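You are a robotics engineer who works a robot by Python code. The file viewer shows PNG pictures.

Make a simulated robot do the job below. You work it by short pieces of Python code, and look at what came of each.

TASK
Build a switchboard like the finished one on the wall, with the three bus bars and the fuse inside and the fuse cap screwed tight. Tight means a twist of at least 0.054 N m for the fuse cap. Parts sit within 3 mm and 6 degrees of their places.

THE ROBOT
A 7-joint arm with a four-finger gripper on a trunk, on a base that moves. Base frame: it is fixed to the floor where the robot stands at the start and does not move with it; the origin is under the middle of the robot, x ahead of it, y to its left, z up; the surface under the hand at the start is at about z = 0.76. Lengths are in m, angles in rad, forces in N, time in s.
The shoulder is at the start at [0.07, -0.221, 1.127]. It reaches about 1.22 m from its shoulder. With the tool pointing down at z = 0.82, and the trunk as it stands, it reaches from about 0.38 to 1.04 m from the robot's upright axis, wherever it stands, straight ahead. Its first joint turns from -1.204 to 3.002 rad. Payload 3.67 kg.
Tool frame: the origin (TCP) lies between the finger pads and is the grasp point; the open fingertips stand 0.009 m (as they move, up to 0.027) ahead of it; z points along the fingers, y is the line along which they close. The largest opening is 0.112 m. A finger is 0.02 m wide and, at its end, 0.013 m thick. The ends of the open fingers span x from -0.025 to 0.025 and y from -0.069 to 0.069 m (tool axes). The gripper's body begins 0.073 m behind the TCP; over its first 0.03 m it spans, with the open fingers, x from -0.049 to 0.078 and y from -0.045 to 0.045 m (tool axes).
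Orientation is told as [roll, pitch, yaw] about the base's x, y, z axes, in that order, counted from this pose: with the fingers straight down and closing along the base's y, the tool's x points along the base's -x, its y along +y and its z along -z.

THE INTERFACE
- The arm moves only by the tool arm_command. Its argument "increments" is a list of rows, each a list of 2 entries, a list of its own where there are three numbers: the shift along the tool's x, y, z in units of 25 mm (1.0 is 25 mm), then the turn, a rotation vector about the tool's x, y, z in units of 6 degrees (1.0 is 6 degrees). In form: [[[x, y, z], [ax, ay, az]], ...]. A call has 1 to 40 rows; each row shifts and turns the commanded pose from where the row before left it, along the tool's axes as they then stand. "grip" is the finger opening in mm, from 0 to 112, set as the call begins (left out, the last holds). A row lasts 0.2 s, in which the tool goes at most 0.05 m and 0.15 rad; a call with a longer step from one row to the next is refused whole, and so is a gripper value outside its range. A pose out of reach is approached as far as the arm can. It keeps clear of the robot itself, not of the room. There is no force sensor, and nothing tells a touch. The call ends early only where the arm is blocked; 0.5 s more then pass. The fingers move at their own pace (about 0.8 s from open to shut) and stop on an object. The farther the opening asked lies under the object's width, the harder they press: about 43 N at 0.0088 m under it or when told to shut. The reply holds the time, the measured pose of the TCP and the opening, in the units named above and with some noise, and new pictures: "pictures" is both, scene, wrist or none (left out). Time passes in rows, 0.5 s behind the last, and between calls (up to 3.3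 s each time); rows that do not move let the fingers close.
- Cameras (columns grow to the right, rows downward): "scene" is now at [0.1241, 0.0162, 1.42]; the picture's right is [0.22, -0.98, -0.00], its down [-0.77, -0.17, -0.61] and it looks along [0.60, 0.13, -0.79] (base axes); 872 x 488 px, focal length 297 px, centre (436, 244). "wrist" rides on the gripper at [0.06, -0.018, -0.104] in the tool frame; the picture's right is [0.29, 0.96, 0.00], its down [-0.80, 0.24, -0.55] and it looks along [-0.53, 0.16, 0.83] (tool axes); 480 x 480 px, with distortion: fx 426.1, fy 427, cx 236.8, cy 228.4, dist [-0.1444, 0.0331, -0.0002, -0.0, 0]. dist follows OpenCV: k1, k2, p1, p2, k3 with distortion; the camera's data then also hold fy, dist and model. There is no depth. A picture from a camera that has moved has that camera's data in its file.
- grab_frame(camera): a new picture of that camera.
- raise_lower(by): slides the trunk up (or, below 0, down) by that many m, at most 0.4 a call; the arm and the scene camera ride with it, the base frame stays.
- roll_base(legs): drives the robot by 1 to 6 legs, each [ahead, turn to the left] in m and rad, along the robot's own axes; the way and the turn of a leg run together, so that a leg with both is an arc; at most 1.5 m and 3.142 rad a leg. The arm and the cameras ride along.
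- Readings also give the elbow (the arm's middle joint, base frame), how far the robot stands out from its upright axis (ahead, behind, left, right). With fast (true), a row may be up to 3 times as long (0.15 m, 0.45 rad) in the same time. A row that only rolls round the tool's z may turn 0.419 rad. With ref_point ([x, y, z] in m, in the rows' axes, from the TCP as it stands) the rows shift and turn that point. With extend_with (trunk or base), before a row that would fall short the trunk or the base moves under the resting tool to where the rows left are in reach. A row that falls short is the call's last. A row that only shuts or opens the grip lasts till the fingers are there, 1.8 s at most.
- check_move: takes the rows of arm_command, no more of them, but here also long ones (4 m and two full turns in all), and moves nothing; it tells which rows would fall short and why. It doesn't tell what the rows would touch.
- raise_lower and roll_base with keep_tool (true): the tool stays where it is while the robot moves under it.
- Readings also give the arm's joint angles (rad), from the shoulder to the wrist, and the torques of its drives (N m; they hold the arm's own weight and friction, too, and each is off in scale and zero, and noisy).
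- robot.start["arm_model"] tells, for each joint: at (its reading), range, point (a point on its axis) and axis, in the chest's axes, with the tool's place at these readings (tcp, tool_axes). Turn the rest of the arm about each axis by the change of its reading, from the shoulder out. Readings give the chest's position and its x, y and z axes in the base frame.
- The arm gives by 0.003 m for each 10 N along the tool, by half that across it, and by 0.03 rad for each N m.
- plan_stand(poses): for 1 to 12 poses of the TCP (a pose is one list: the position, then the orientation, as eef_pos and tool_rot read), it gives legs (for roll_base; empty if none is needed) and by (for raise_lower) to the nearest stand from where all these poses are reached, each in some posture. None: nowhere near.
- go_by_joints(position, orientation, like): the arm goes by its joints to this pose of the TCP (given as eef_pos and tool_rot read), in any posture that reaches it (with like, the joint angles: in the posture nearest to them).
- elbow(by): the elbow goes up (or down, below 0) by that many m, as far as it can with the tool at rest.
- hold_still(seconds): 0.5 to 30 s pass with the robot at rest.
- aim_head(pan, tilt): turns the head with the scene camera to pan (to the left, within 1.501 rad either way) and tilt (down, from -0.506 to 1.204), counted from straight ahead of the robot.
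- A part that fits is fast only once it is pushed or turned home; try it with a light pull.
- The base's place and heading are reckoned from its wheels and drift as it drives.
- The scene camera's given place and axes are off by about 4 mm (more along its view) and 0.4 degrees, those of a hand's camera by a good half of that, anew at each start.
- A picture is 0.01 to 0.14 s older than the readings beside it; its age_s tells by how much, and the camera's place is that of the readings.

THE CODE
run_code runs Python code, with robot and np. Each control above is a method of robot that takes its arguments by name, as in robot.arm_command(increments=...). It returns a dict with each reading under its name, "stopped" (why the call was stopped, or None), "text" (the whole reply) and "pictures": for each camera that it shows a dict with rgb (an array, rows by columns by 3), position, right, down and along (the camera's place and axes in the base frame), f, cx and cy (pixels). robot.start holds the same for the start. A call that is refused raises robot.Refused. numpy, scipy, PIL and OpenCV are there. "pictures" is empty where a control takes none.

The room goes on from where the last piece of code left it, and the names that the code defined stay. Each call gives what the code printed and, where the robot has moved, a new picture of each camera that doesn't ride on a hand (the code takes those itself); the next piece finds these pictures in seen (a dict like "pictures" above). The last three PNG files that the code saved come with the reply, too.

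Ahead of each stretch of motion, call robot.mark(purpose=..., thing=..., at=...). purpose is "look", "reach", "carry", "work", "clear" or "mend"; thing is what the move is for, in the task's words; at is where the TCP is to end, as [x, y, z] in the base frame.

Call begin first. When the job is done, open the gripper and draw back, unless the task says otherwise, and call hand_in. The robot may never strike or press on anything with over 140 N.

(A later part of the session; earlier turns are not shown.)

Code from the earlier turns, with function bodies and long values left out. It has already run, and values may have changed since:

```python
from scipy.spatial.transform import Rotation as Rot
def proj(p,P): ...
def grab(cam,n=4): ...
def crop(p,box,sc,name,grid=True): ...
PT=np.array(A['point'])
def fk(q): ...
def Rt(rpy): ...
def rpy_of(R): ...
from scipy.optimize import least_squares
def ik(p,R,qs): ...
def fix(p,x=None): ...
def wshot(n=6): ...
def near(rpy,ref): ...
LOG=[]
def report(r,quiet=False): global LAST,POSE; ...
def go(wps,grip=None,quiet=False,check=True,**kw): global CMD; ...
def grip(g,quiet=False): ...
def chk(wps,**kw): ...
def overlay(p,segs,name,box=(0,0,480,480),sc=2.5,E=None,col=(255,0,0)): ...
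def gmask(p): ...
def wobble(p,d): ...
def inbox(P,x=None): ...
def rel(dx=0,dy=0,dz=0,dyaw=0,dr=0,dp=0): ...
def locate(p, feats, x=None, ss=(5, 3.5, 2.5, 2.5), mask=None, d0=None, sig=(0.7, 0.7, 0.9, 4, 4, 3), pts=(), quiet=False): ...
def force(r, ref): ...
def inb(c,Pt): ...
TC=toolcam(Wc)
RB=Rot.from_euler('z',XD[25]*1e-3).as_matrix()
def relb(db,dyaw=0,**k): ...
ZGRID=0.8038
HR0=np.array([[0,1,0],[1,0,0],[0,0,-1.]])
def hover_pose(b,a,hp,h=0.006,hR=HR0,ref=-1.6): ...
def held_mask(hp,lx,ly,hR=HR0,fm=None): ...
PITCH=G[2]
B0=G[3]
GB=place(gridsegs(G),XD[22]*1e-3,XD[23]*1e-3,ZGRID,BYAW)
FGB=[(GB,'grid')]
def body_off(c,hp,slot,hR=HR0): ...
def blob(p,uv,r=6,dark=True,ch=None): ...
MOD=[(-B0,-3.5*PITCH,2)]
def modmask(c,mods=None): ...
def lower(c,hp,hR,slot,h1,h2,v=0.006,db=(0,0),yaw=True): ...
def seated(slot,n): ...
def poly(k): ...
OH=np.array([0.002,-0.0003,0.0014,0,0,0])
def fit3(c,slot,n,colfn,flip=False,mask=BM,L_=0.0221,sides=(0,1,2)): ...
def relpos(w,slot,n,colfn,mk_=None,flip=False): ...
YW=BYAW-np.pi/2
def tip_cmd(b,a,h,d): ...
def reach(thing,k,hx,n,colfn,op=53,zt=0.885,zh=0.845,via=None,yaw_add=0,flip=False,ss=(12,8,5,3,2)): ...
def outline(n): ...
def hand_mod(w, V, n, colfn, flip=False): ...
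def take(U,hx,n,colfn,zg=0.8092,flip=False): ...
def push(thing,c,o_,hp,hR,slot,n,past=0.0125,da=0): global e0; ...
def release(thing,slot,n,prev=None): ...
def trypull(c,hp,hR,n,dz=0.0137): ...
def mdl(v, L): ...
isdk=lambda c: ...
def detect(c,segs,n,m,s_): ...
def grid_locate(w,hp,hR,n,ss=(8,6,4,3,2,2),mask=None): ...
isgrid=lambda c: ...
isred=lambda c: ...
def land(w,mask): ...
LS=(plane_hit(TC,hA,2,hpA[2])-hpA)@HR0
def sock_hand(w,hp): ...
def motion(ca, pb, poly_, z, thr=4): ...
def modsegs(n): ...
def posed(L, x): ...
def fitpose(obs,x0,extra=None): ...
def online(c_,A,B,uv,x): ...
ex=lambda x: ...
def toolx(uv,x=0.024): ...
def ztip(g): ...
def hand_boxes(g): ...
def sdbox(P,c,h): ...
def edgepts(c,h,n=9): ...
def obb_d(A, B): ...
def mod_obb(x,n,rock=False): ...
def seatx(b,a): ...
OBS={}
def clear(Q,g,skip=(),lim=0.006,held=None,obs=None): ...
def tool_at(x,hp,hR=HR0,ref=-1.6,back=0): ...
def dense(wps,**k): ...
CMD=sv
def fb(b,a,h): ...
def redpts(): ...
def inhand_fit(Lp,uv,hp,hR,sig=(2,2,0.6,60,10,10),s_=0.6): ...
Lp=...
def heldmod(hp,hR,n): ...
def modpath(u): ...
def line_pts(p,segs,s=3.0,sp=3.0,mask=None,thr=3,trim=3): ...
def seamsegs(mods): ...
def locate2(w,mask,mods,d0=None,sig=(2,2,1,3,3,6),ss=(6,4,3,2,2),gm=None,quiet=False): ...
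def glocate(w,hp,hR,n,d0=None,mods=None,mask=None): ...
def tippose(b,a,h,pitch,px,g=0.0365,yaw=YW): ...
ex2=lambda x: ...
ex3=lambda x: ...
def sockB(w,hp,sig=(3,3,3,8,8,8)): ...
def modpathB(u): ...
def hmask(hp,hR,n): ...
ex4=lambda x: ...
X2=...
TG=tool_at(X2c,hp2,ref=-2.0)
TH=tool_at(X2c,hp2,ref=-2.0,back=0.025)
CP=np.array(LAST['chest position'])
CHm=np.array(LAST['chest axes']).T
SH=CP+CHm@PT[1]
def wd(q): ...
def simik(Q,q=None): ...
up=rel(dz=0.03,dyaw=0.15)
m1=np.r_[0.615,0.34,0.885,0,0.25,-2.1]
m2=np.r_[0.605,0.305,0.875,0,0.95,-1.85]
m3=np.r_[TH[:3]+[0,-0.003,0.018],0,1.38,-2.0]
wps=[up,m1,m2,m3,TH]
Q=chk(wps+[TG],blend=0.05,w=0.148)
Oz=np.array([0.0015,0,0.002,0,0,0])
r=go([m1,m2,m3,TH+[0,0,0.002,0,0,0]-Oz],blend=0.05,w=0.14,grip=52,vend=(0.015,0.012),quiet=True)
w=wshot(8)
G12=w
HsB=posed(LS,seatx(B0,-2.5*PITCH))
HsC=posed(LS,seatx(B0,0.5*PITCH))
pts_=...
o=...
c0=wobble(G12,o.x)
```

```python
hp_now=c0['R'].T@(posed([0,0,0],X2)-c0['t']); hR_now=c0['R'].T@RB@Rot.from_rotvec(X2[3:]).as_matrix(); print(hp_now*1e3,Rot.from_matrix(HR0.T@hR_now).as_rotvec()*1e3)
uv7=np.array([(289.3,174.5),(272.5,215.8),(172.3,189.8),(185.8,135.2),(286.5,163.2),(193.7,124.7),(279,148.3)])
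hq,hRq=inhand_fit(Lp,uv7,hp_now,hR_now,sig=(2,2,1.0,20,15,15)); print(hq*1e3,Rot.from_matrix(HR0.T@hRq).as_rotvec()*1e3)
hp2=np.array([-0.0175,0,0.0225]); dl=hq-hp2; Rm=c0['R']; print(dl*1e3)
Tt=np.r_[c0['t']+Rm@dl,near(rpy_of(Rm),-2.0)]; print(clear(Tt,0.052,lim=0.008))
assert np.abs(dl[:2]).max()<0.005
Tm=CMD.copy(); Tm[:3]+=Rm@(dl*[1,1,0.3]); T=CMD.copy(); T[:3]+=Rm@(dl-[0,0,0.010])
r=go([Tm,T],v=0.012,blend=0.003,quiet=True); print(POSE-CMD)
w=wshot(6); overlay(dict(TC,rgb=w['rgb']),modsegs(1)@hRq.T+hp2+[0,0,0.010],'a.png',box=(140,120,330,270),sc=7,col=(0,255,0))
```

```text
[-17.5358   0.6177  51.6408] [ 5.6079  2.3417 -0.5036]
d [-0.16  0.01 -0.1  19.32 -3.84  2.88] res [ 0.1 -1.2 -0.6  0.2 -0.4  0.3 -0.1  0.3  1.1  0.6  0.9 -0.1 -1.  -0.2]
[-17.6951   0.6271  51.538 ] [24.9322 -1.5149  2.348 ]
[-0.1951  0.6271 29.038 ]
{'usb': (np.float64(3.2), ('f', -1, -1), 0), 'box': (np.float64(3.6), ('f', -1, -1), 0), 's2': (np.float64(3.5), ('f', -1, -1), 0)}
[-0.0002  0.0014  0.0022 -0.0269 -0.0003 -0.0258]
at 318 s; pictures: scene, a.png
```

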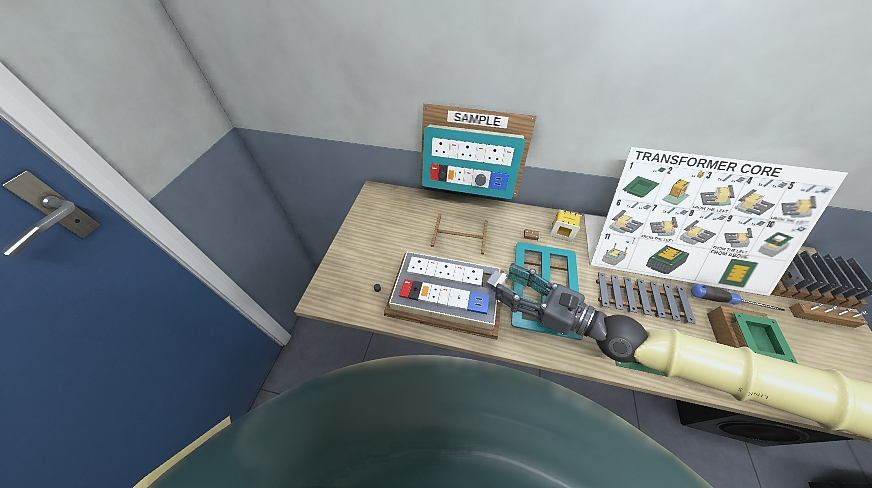

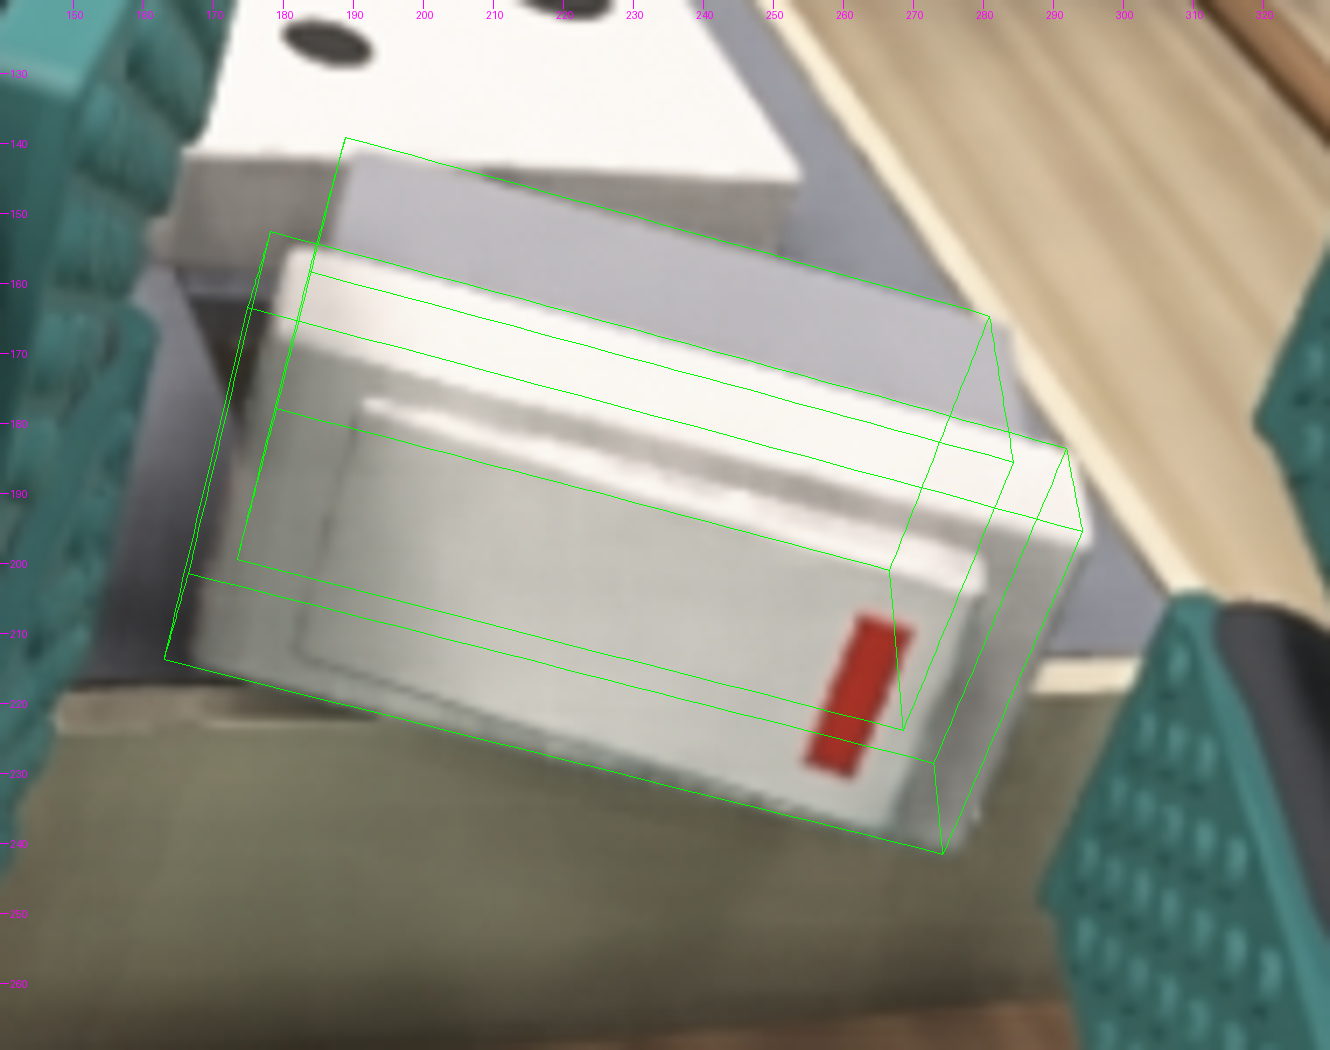

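```python
T=CMD.copy(); T[:3]+=Rt(CMD[3:])@[0,0.0009,0.0105]
ref=np.array(LAST['joint torques']); r=go(T,v=0.008,quiet=True); print(POSE)
r=grip(0,quiet=True); print(r['opening'],POSE)
w=wshot(6); G13=w; crop(w,(140,120,330,270),7,'a.png'); overlay(dict(TC,rgb=w['rgb']),modsegs(1)@HR0.T+hp2,'b.png',box=(140,120,330,270),sc=6,col=(0,255,0))
```

```text
[ 0.5887  0.3234  0.8383 -0.011   1.4508 -2.0541]
0.0448 [ 0.588   0.3241  0.8387 -0.0299  1.4501 -2.0742]
at 320 s; pictures: scene, a.png, b.png
```

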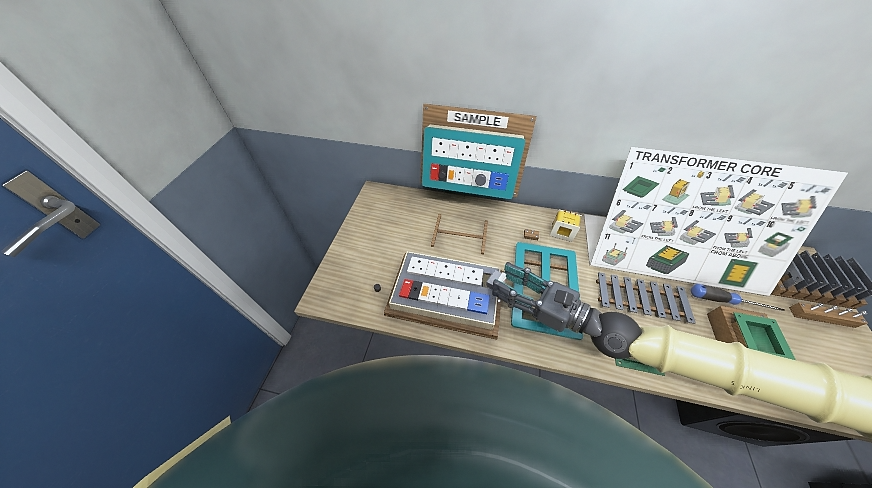

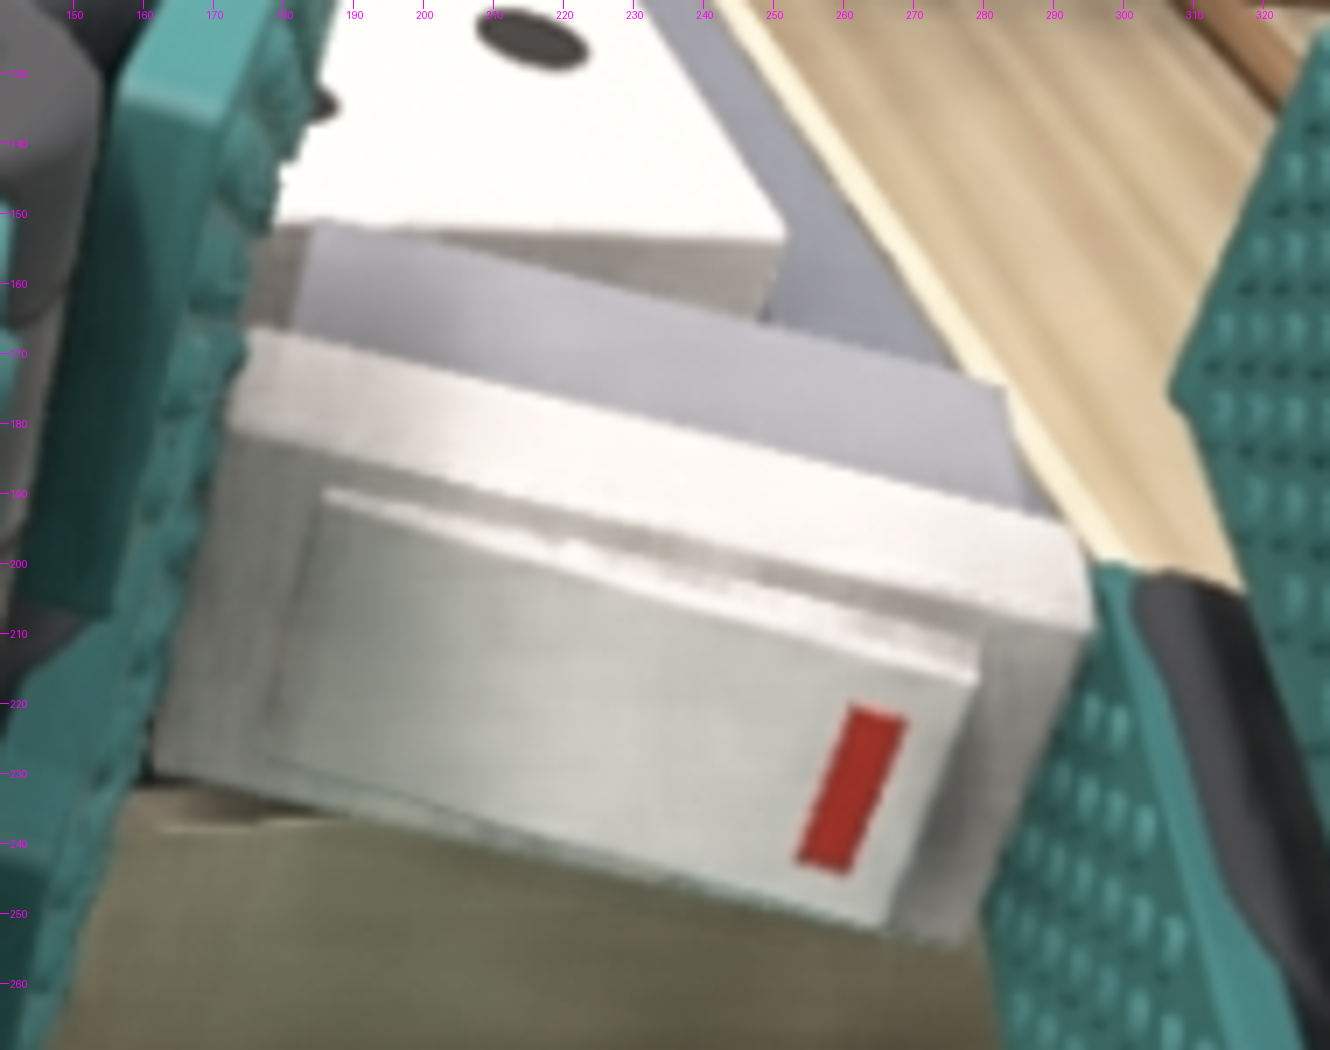

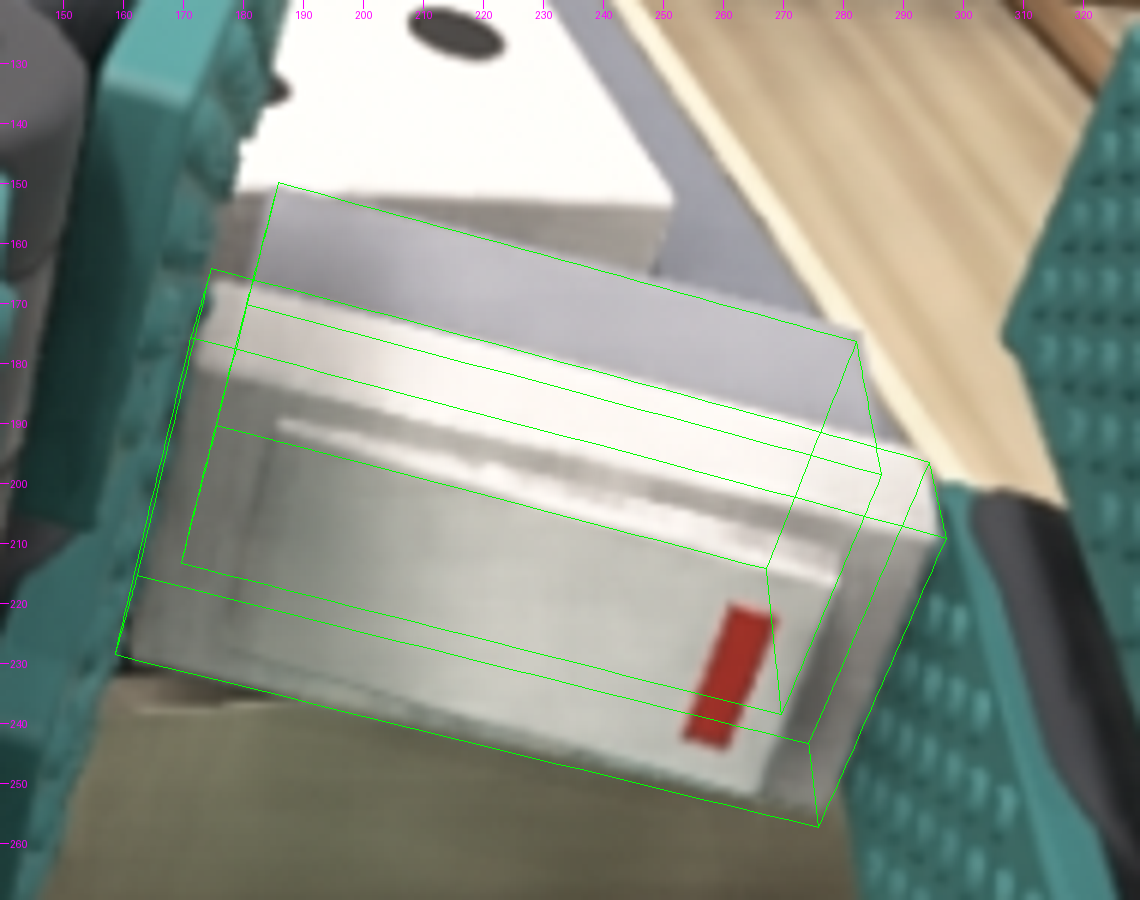

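```python
hp=np.array([-0.0175,0,0.023]); hR=HR0@Rot.from_rotvec([0.015,0,0]).as_matrix(); slot=(B0,-4*PITCH)
H=hover_pose(*slot,hp,h=0.012,hR=hR,ref=-1.6); print(H)
a1=rel(dz=0.028); a1[4]-=0.05; a1[5]+=0.03
a2=np.r_[0.600,0.335,0.882,0,0.95,-1.83]; a3=np.r_[H[0],H[1]-0.008,0.884,0,0.3,-1.66]; a4=H-OH+[0,0,0.008,0,0,0]
wps=[a1,a2,a3,a4,H-OH]; Q=dense(wps,blend=0.03,w=0.13); print([round(wd(q),3) for q in Q[::3]])
print(len(Q)//3,clear(Q[4:],0.0445,skip=('s2',),held=heldmod(hp,hR,1),lim=0.012)); Q=chk(wps,blend=0.03,w=0.13)
robot.mark(purpose='mend',thing='white switch',at=[float(x) for x in hover_pose(*slot,hp,h=-0.009,hR=hR)[:3]])
r=go(wps,blend=0.03,w=0.13,vend=(0.008,0.01),quiet=True); print('err',((POSE-CMD)*1e3).round(1),'open',r['opening'],r['joint angles'])
w=wshot(8); G14=w; crop(w,(140,120,330,270),7,'a.png'); overlay(dict(TC,rgb=w['rgb']),modsegs(1)@hR.T+hp,'b.png',sc=2.5,col=(0,255,0))
```

```text
[ 0.6071  0.389   0.8655  0.     -0.015  -1.633 ]
[np.float64(0.429), np.float64(0.424), np.float64(0.414), np.float64(0.409), np.float64(0.408), np.float64(0.41), np.float64(0.414), np.float64(0.419), np.float64(0.424), np.float64(0.432), np.float64(0.441), np.float64(0.452), np.float64(0.464), np.float64(0.474), np.float64(0.482), np.float64(0.488), np.float64(0.491)]
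17 {'usb': (np.float64(8.1), ('f', -1, -1), 0), 'box': (np.float64(10.5), ('held', 1), 0), 'sB': (np.float64(2.4), ('held', 1), 46)}
16 {'stopped': None, 'text': 'every row is in reach', 'every row is in reach': '', 'pictures': {}}
err [-0.1  0.7  1.6  1.5  2.3 -0.9] open 0.0448 [2.512, -0.075, 0.504, 2.264, 2.414, 0.377, -0.422]
at 324 s; pictures: scene, a.png, b.png
```

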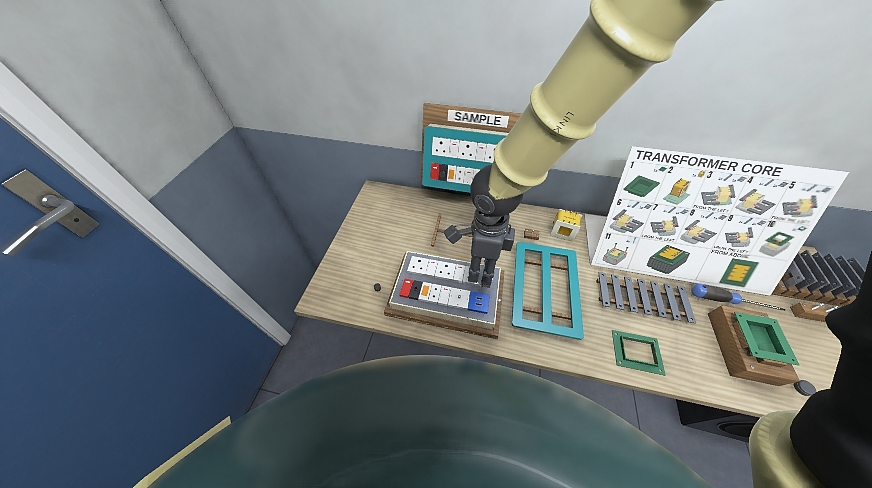

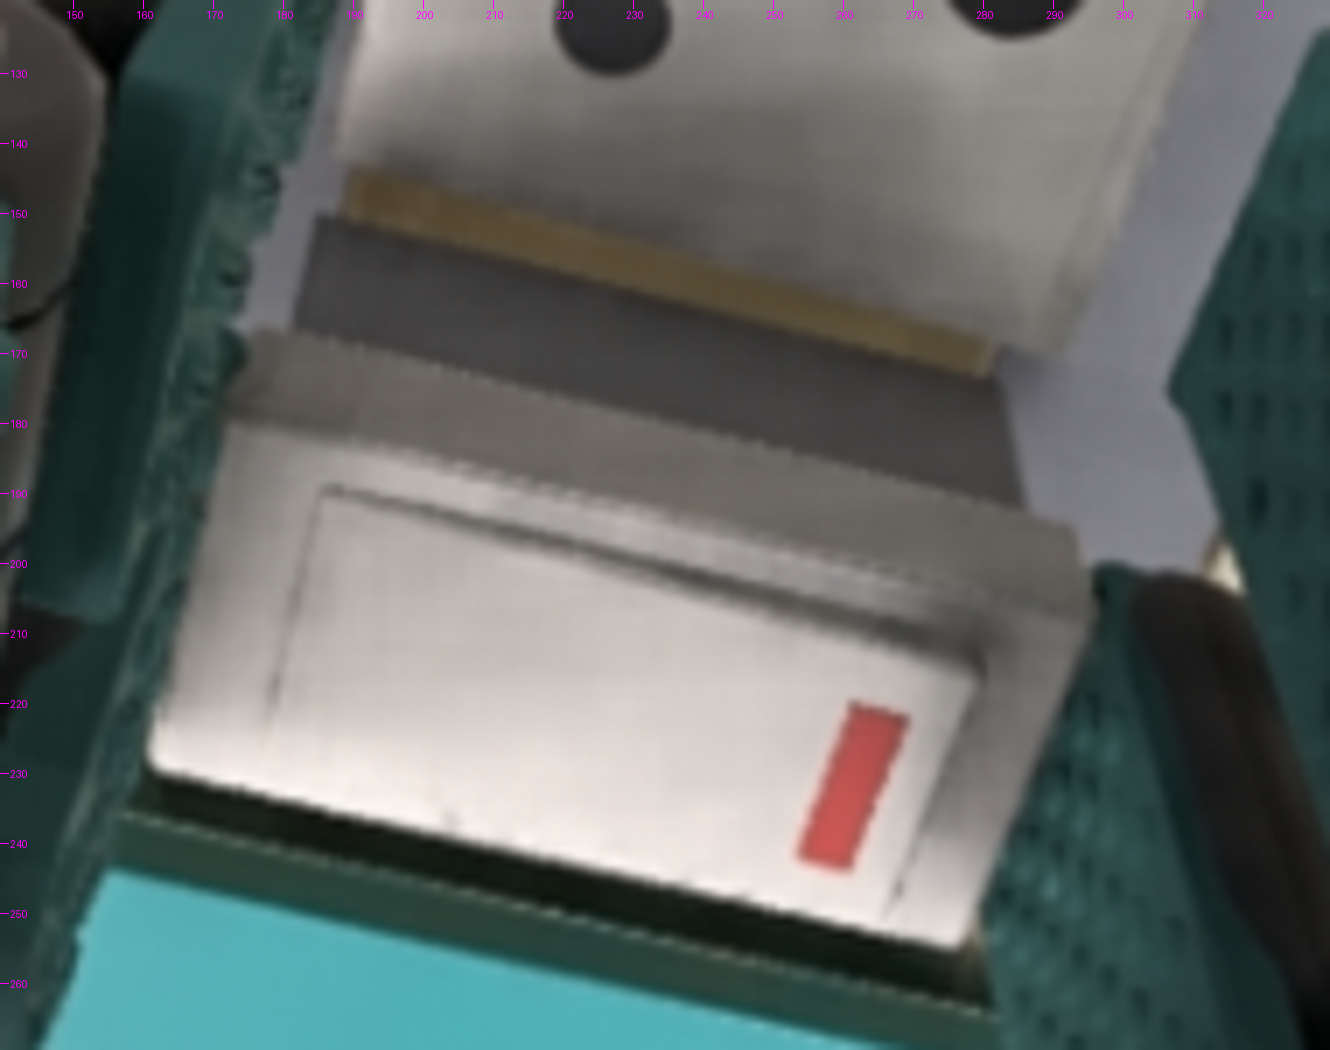

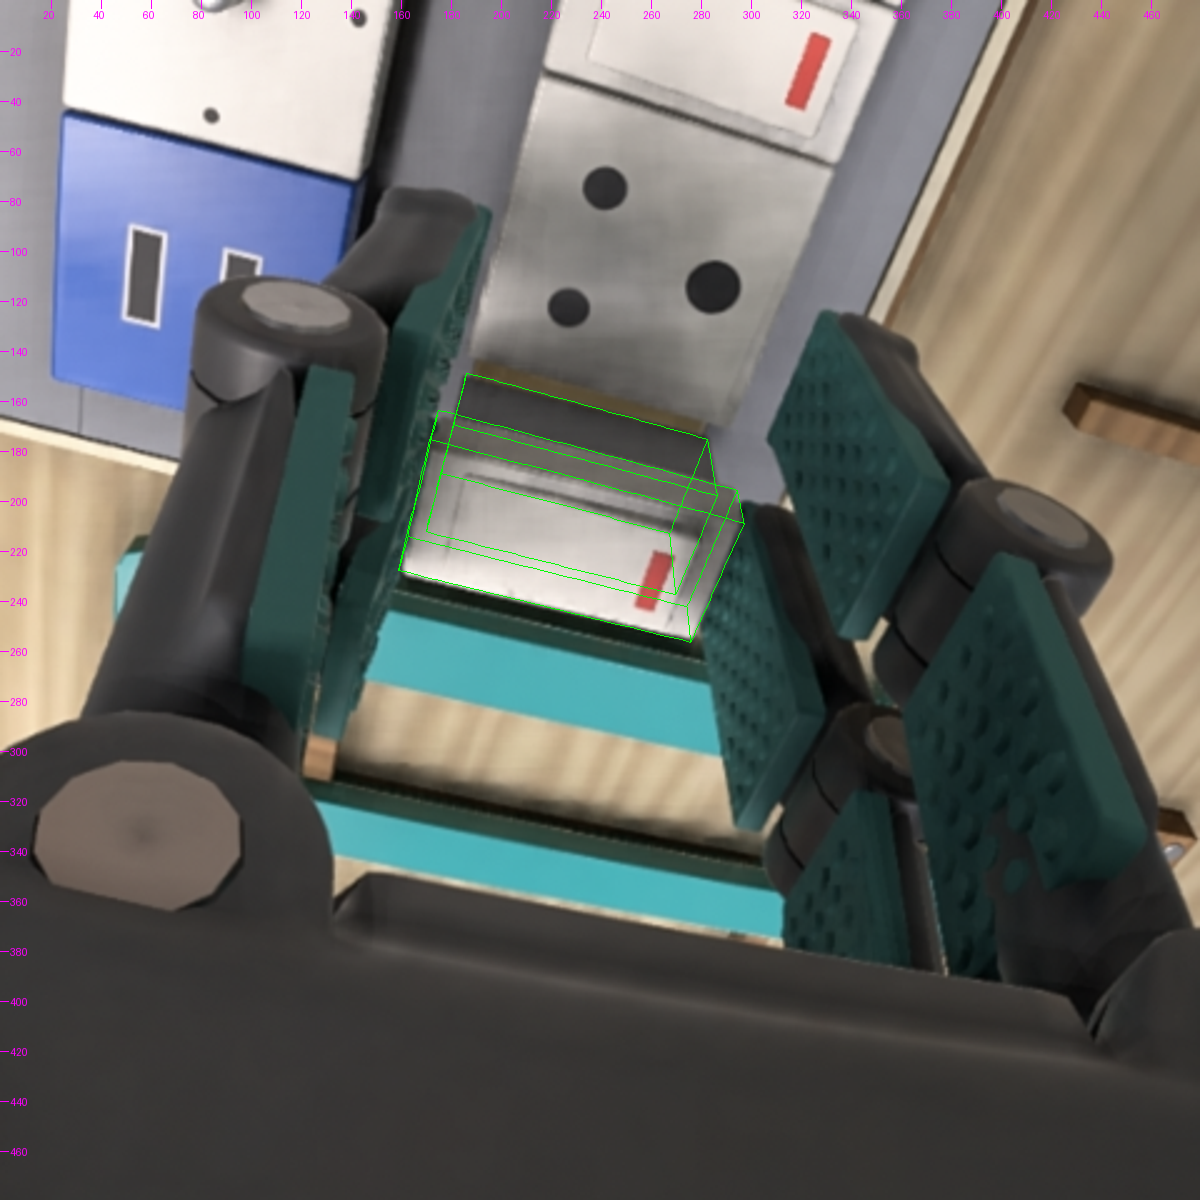

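```python
uv7=np.array([(295.7,208.0),(276.7,255.3),(160,229.2),(173.8,165.5),(292.7,194.5),(184.7,150),(282,173.7)])
hp,hR=inhand_fit(Lp,uv7,np.array([-0.0175,0,0.023]),HR0,sig=(2,2,0.6,40,15,40)); print(hp*1e3)
def landB(w,mask,d0=(0,0,0,0,0,0)):
    c=wobble(fix(w),np.array(d0,float)); uv=[blob(c,x,15) for x in proj(c,HsB)]
    c=locate(w,FGB,ss=(5,3,2),mask=mask|modmask(c),sig=(3,3,2,4,4,8),d0=d0,pts=list(zip(HsB,uv))*3); return c
m=held_mask(hp,0.045,PITCH,hR=hR)
c1=landB(G14,m); body_off(c1,hp,slot,hR=hR)
c=glocate(G14,hp,hR,1,d0=c1['d']); body_off(c,hp,slot,hR=hR)
overlay(c,np.concatenate([GB,seamsegs(MOD),modsegs(1)@(c['R']@hR).T+c['R']@hp+c['t']]),'a.png',E=c['E'][0],box=(0,0,420,280),sc=3.3)
```

```text
d [ 0.11 -0.18 -0.57 29.16  1.99 28.12] res [-0.  -0.4 -0.5 -0.7 -0.1 -0.3 -0.1  0.5  0.6  0.4  0.4  0.1 -0.3  0.3]
[-17.3876  -0.1793  22.4333]
wobble [ 2.3  1.   0.4 -2.2  7.   0.7] [('grid', 62, 0.05)] tcp [0.6057 0.3906 0.8662] [-0.0054 -0.0154 -1.6331]
body off mm [-1.68  1.76 13.2 ] rot mrad [13.9  7.6 27.9]
wobble [  0.8   3.5  -0.3 -13.2   1.1  -2.6] 142 143 tcp box [ 31.6 -70.8 865.5] [ 0.0012 -0.0259 -1.6365]
body off mm [-1.63  1.35 12.69] rot mrad [ 3.2  1.1 24.6]
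at 324 s; pictures: a.png
```

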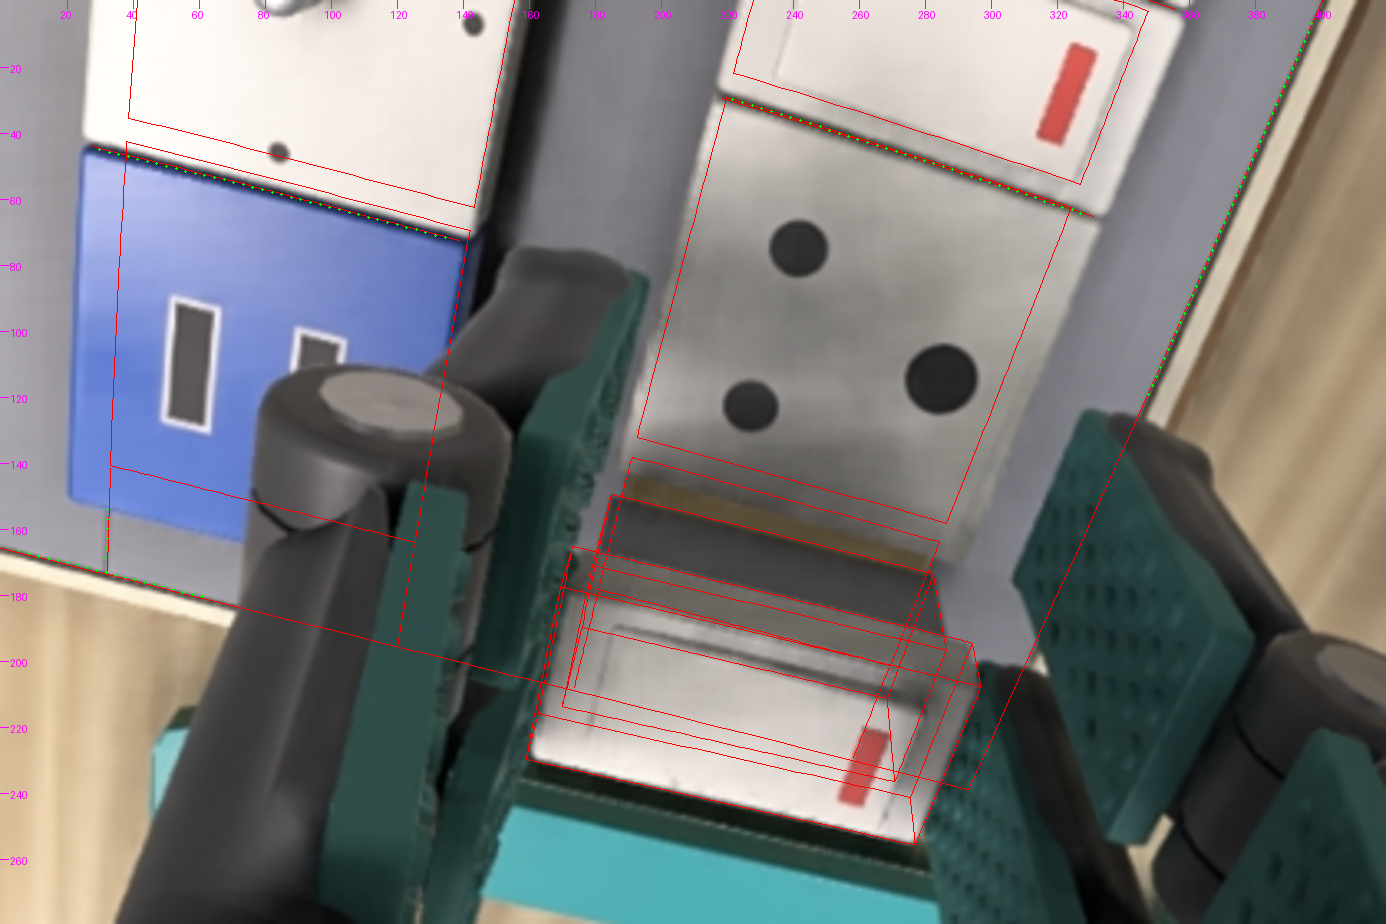

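```python
ref=np.array(LAST['joint torques']); e0=POSE-CMD
r=lower(c,hp,hR,slot,0.011,0.0035,v=0.006,db=(0,0.0002)); print('derr',((POSE-CMD-e0)*1e3).round(1))
w=wshot(6); c1=landB(w,m,c1['d']); o1,_=body_off(c1,hp,slot,hR=hR); c=glocate(w,hp,hR,1,d0=c1['d']); o_,rv=body_off(c,hp,slot,hR=hR)
om=0.5*(o1+o_)
if np.abs(om[:2]).max()<0.0012:
    ref=np.array(LAST['joint torques']); e0=POSE-CMD
    r=go([relb([-om[0]*0.8,-om[1]*0.8,-0.002]),relb([-om[0]*0.8,-om[1]*0.8,-0.0085-om[2]])],v=0.006,blend=0.001,quiet=True); print('derr',((POSE-CMD-e0)*1e3).round(1),force(r,ref))
    w=wshot(6); c1=landB(w,m,c1['d']); o1,_=body_off(c1,hp,slot,hR=hR); c=glocate(w,hp,hR,1,d0=c1['d']); o_,rv=body_off(c,hp,slot,hR=hR)
overlay(c,np.concatenate([GB,seamsegs(MOD),modsegs(1)@(c['R']@hR).T+c['R']@hp+c['t']]),'a.png',E=c['E'][0],box=(0,0,420,280),sc=3.3)
```

```text
derr [ 0.8  0.6 -0.  -0.8  1.3  2. ]
wobble [ 2.   0.1  0.4 -3.1  8.6  0.2] [('grid', 61, 0.05)] tcp [0.6079 0.3888 0.8569] [-0.0076 -0.0152 -1.6562]
body off mm [0.14 0.13 3.93] rot mrad [14.1  9.7  4.7]
wobble [  0.2   2.8  -0.2 -15.    1.4  -3.2] 141 145 tcp box [ 33.9 -72.4 856.4] [ 0.0006 -0.0265 -1.6598]
body off mm [ 0.17 -0.34  3.58] rot mrad [2.7 1.7 1.3]
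derr [ 1.7  0.4 -1.   0.4 -0.9 -0.3] [ 0.03  0.45 -2.22  0.03  0.09  0.07]
wobble [ 1.1 -1.1  0.6  0.  10.8  1.8] [('grid', 87, 0.08)] tcp [0.6081 0.3887 0.8439] [-0.0097 -0.0133 -1.6548]
body off mm [ 0.22  0.2  -9.06] rot mrad [16.1 11.7  6.1]
wobble [ -1.2   2.2   0.2 -14.9   1.8  -2.4] 163 165 tcp box [ 34.  -72.6 843.5] [ 0.0006 -0.0274 -1.6592]
body off mm [ 0.32 -0.5  -9.23] rot mrad [1.8 1.7 1.9]
at 326 s; pictures: scene, a.png
```

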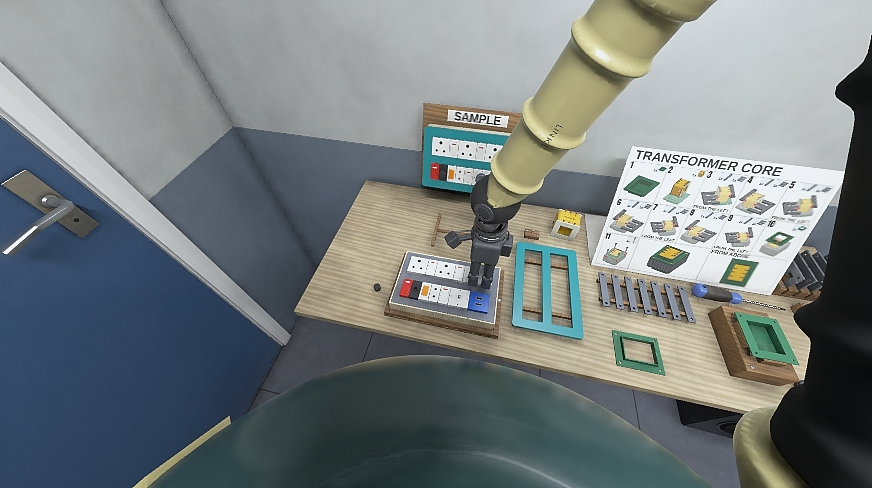

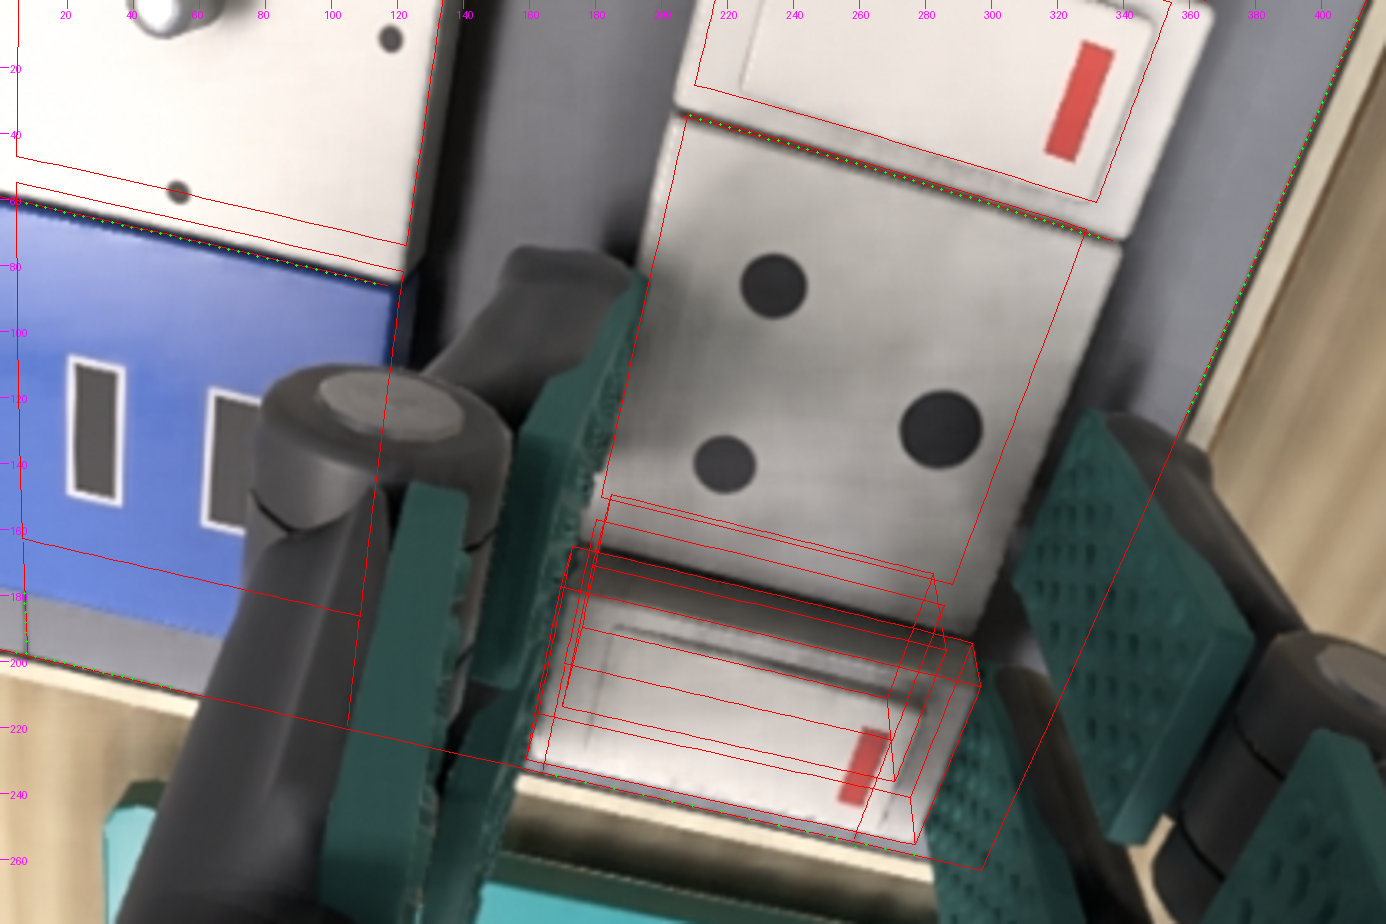

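```python
r=grip(51,quiet=True); w=wshot(5); c=landB(w,gmask(w),c1['d']); overlay(c,np.concatenate([seated(slot,1),seated((B0,-2.5*PITCH),2)]),'a.png',box=(120,60,380,300),sc=4)
uvr=blob(w,proj(c,fb(33+12.7,-90,12.0)),14,dark=False,ch=lambda a:a[...,0]-a[...,1]); print(uvr,proj(c,fb(33+12.7,-90,12.0)),proj(c,fb(33+12.7,-90,21.0)))
```

```text
wobble [ -0.5   2.6   0.4 -14.8   4.5  -1.6] [('grid', 107, 0.12)] tcp [0.608  0.3889 0.844 ] [-0.0017 -0.027  -1.6585]
[257.8471 217.5008] [258.9354 215.9554] [259.6832 230.0633]
at 327 s; pictures: scene, a.png
```

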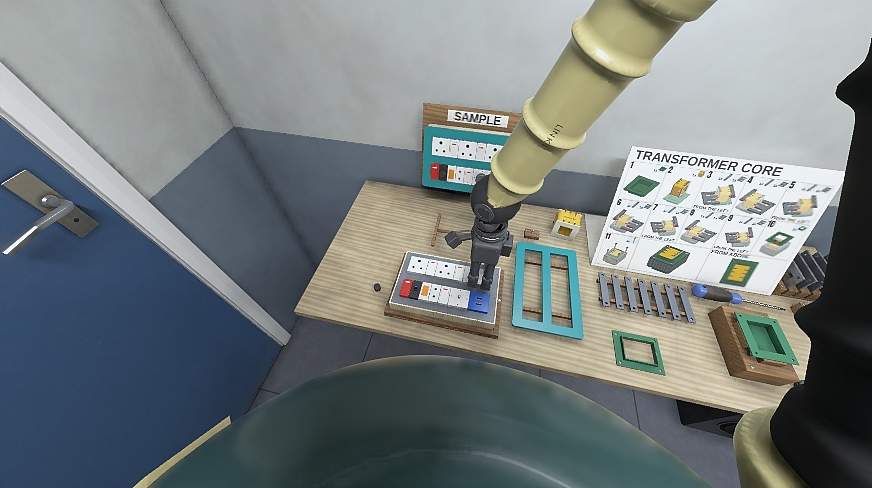

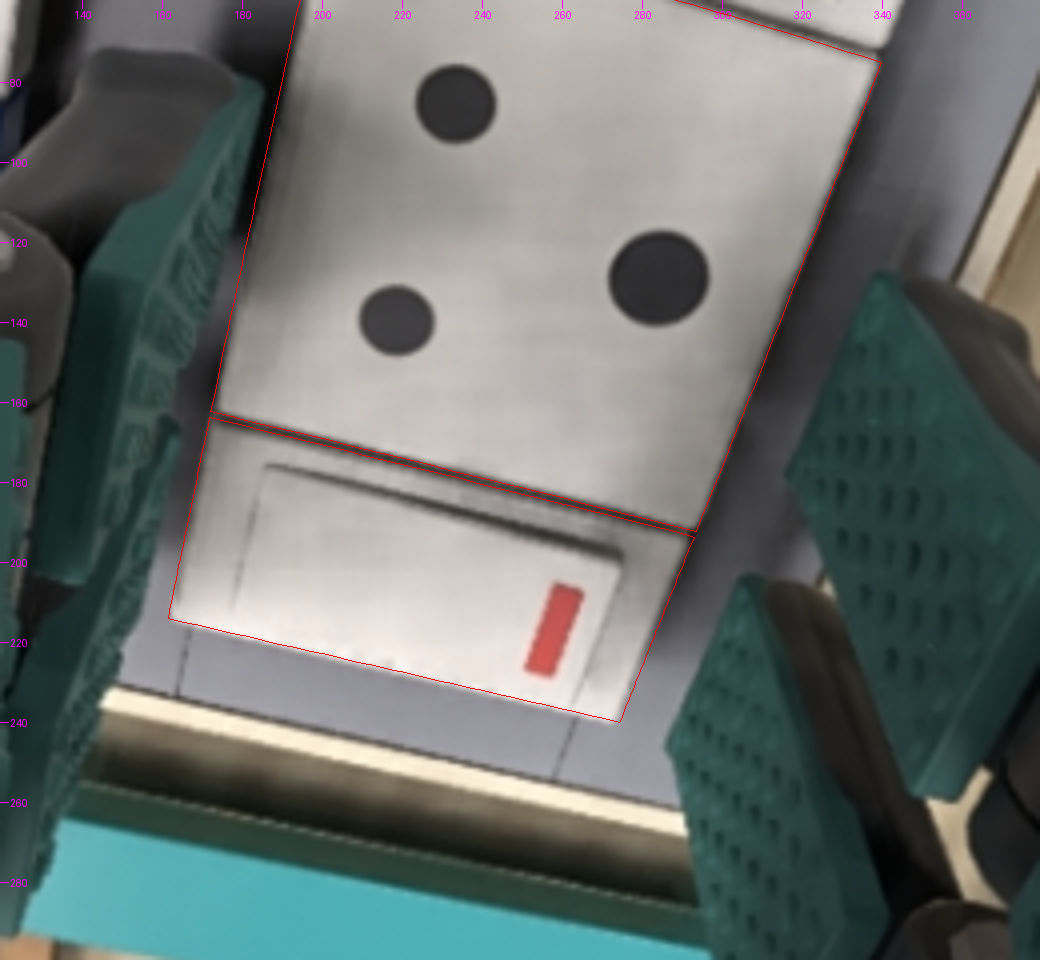

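```python
MOD.append((slot[0],slot[1],1)); OBS['s2']=mod_obb(seatx(*slot),1,True)
tb=inbox(c['t']); robot.mark(purpose='work',thing='white switch',at=[float(x) for x in fb(33,-106.5,9.2+29.4)])
T=relb([0.033-tb[0],-0.1068-tb[1],0.8465-tb[2]]); T[4]=0.004; T[5]=YW
r=go([relb([0,-0.006,0.003]),T],grip=36.5,v=0.02,blend=0.004,quiet=True); print(r['opening'],POSE-CMD)
w=wshot(6); c=landB(w,gmask(w),c['d']); print((inb(c,[0.025,0,0.0294])-[0,0,ZGRID])*1e3,(inb(c,[0.005,0,0.0294])-[0,0,ZGRID])*1e3)
overlay(c,np.concatenate([seated(slot,1),seated((B0,-2.5*PITCH),2),GB]),'a.png',sc=2.5)
```

```text
0.0362 [ 0.0004  0.0006  0.0022 -0.0015 -0.0001 -0.0011]
wobble [ 0.4  1.3 -0.6 -8.1  0.9 -1.5] [('grid', 109, 0.04)] tcp [0.6042 0.354  0.8467] [-0.002  -0.0042 -1.6356]
[ 32.6476 -82.5609  13.4026] [  32.5949 -102.5607   13.4862]
at 328 s; pictures: scene, a.png
```

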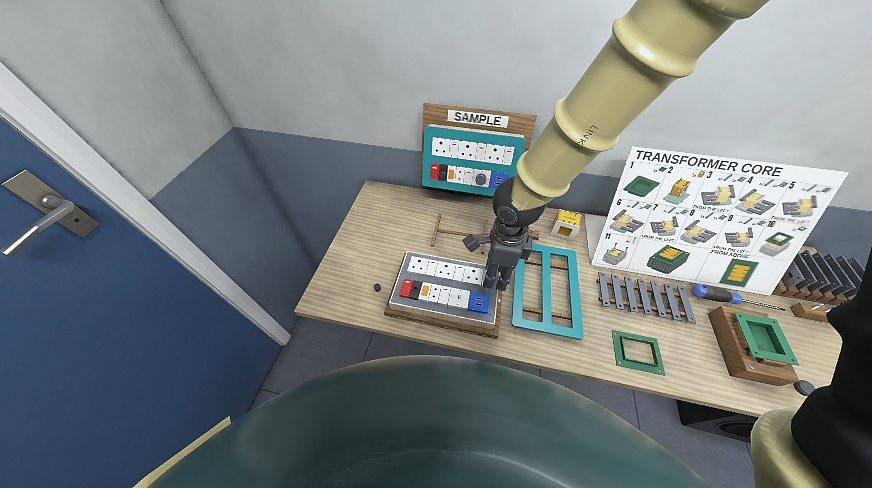

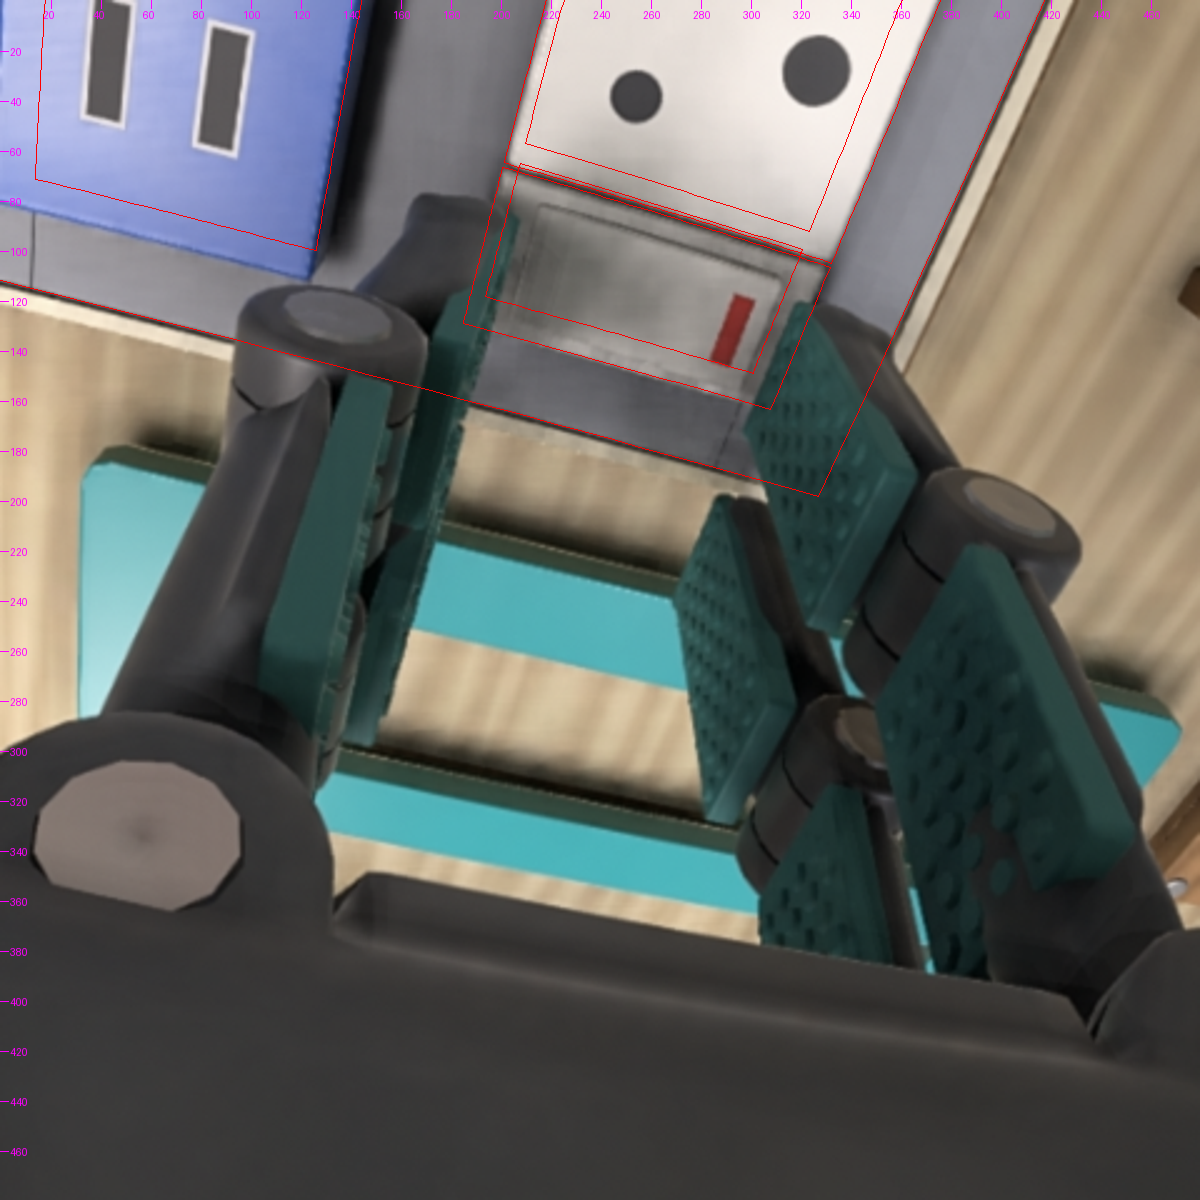

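```python
ref=np.array(LAST['joint torques']); e0=POSE-CMD
r=go([relb([0.0003,0.0015,-0.003]),relb([0.0003,0.0015,-0.0150])],v=0.009,blend=0.001,quiet=True); print('derr',((POSE-CMD-e0)*1e3).round(1),'F',force(r,ref),POSE,r['opening'])
w=wshot(4); c=landB(w,gmask(w),c['d']); print((inb(c,[0.025,0,0.0294])-[0,0,ZGRID])*1e3,(inb(c,[0.005,0,0.0294])-[0,0,ZGRID])*1e3)
robot.mark(purpose='clear',thing='white switch',at=[float(x) for x in POSE[:3]+[0,0,0.01]])
r=go(rel(dz=0.021),v=0.009,quiet=True); print(POSE)
w=wshot(6); G15=landB(w,gmask(w),c['d']); overlay(G15,np.concatenate([seated((b,a),n) for b,a,n in MOD]),'a.png',sc=2)
S8=grab('scene',10); crop(S8,(505,200,595,260),14,'b.png')
```

```text
derr [ 1.4  0.1 10.2  5.3 10.1 -4.5] F [-0.2  -2.62 28.17 -0.04  0.2  -0.  ] [ 0.6058  0.3561  0.8425  0.0038  0.014  -1.6386] 0.0376
wobble [-0.7  0.9 -0.2 -9.7  2.7  1.2] [('grid', 108, 0.04)] tcp [0.6045 0.3548 0.8423] [ 0.0017  0.0042 -1.6374]
[ 33.0046 -81.5017   9.2477] [  32.9161 -101.5014    9.1635]
[ 0.6067  0.356   0.8535 -0.0014  0.0062 -1.636 ]
wobble [-1.7  0.6  0.  -3.9  2.1 -1.6] [('grid', 113, 0.06)] tcp [0.6046 0.3558 0.8535] [-0.0033  0.0021 -1.6376]
at 330 s; pictures: scene, a.png, b.png
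```

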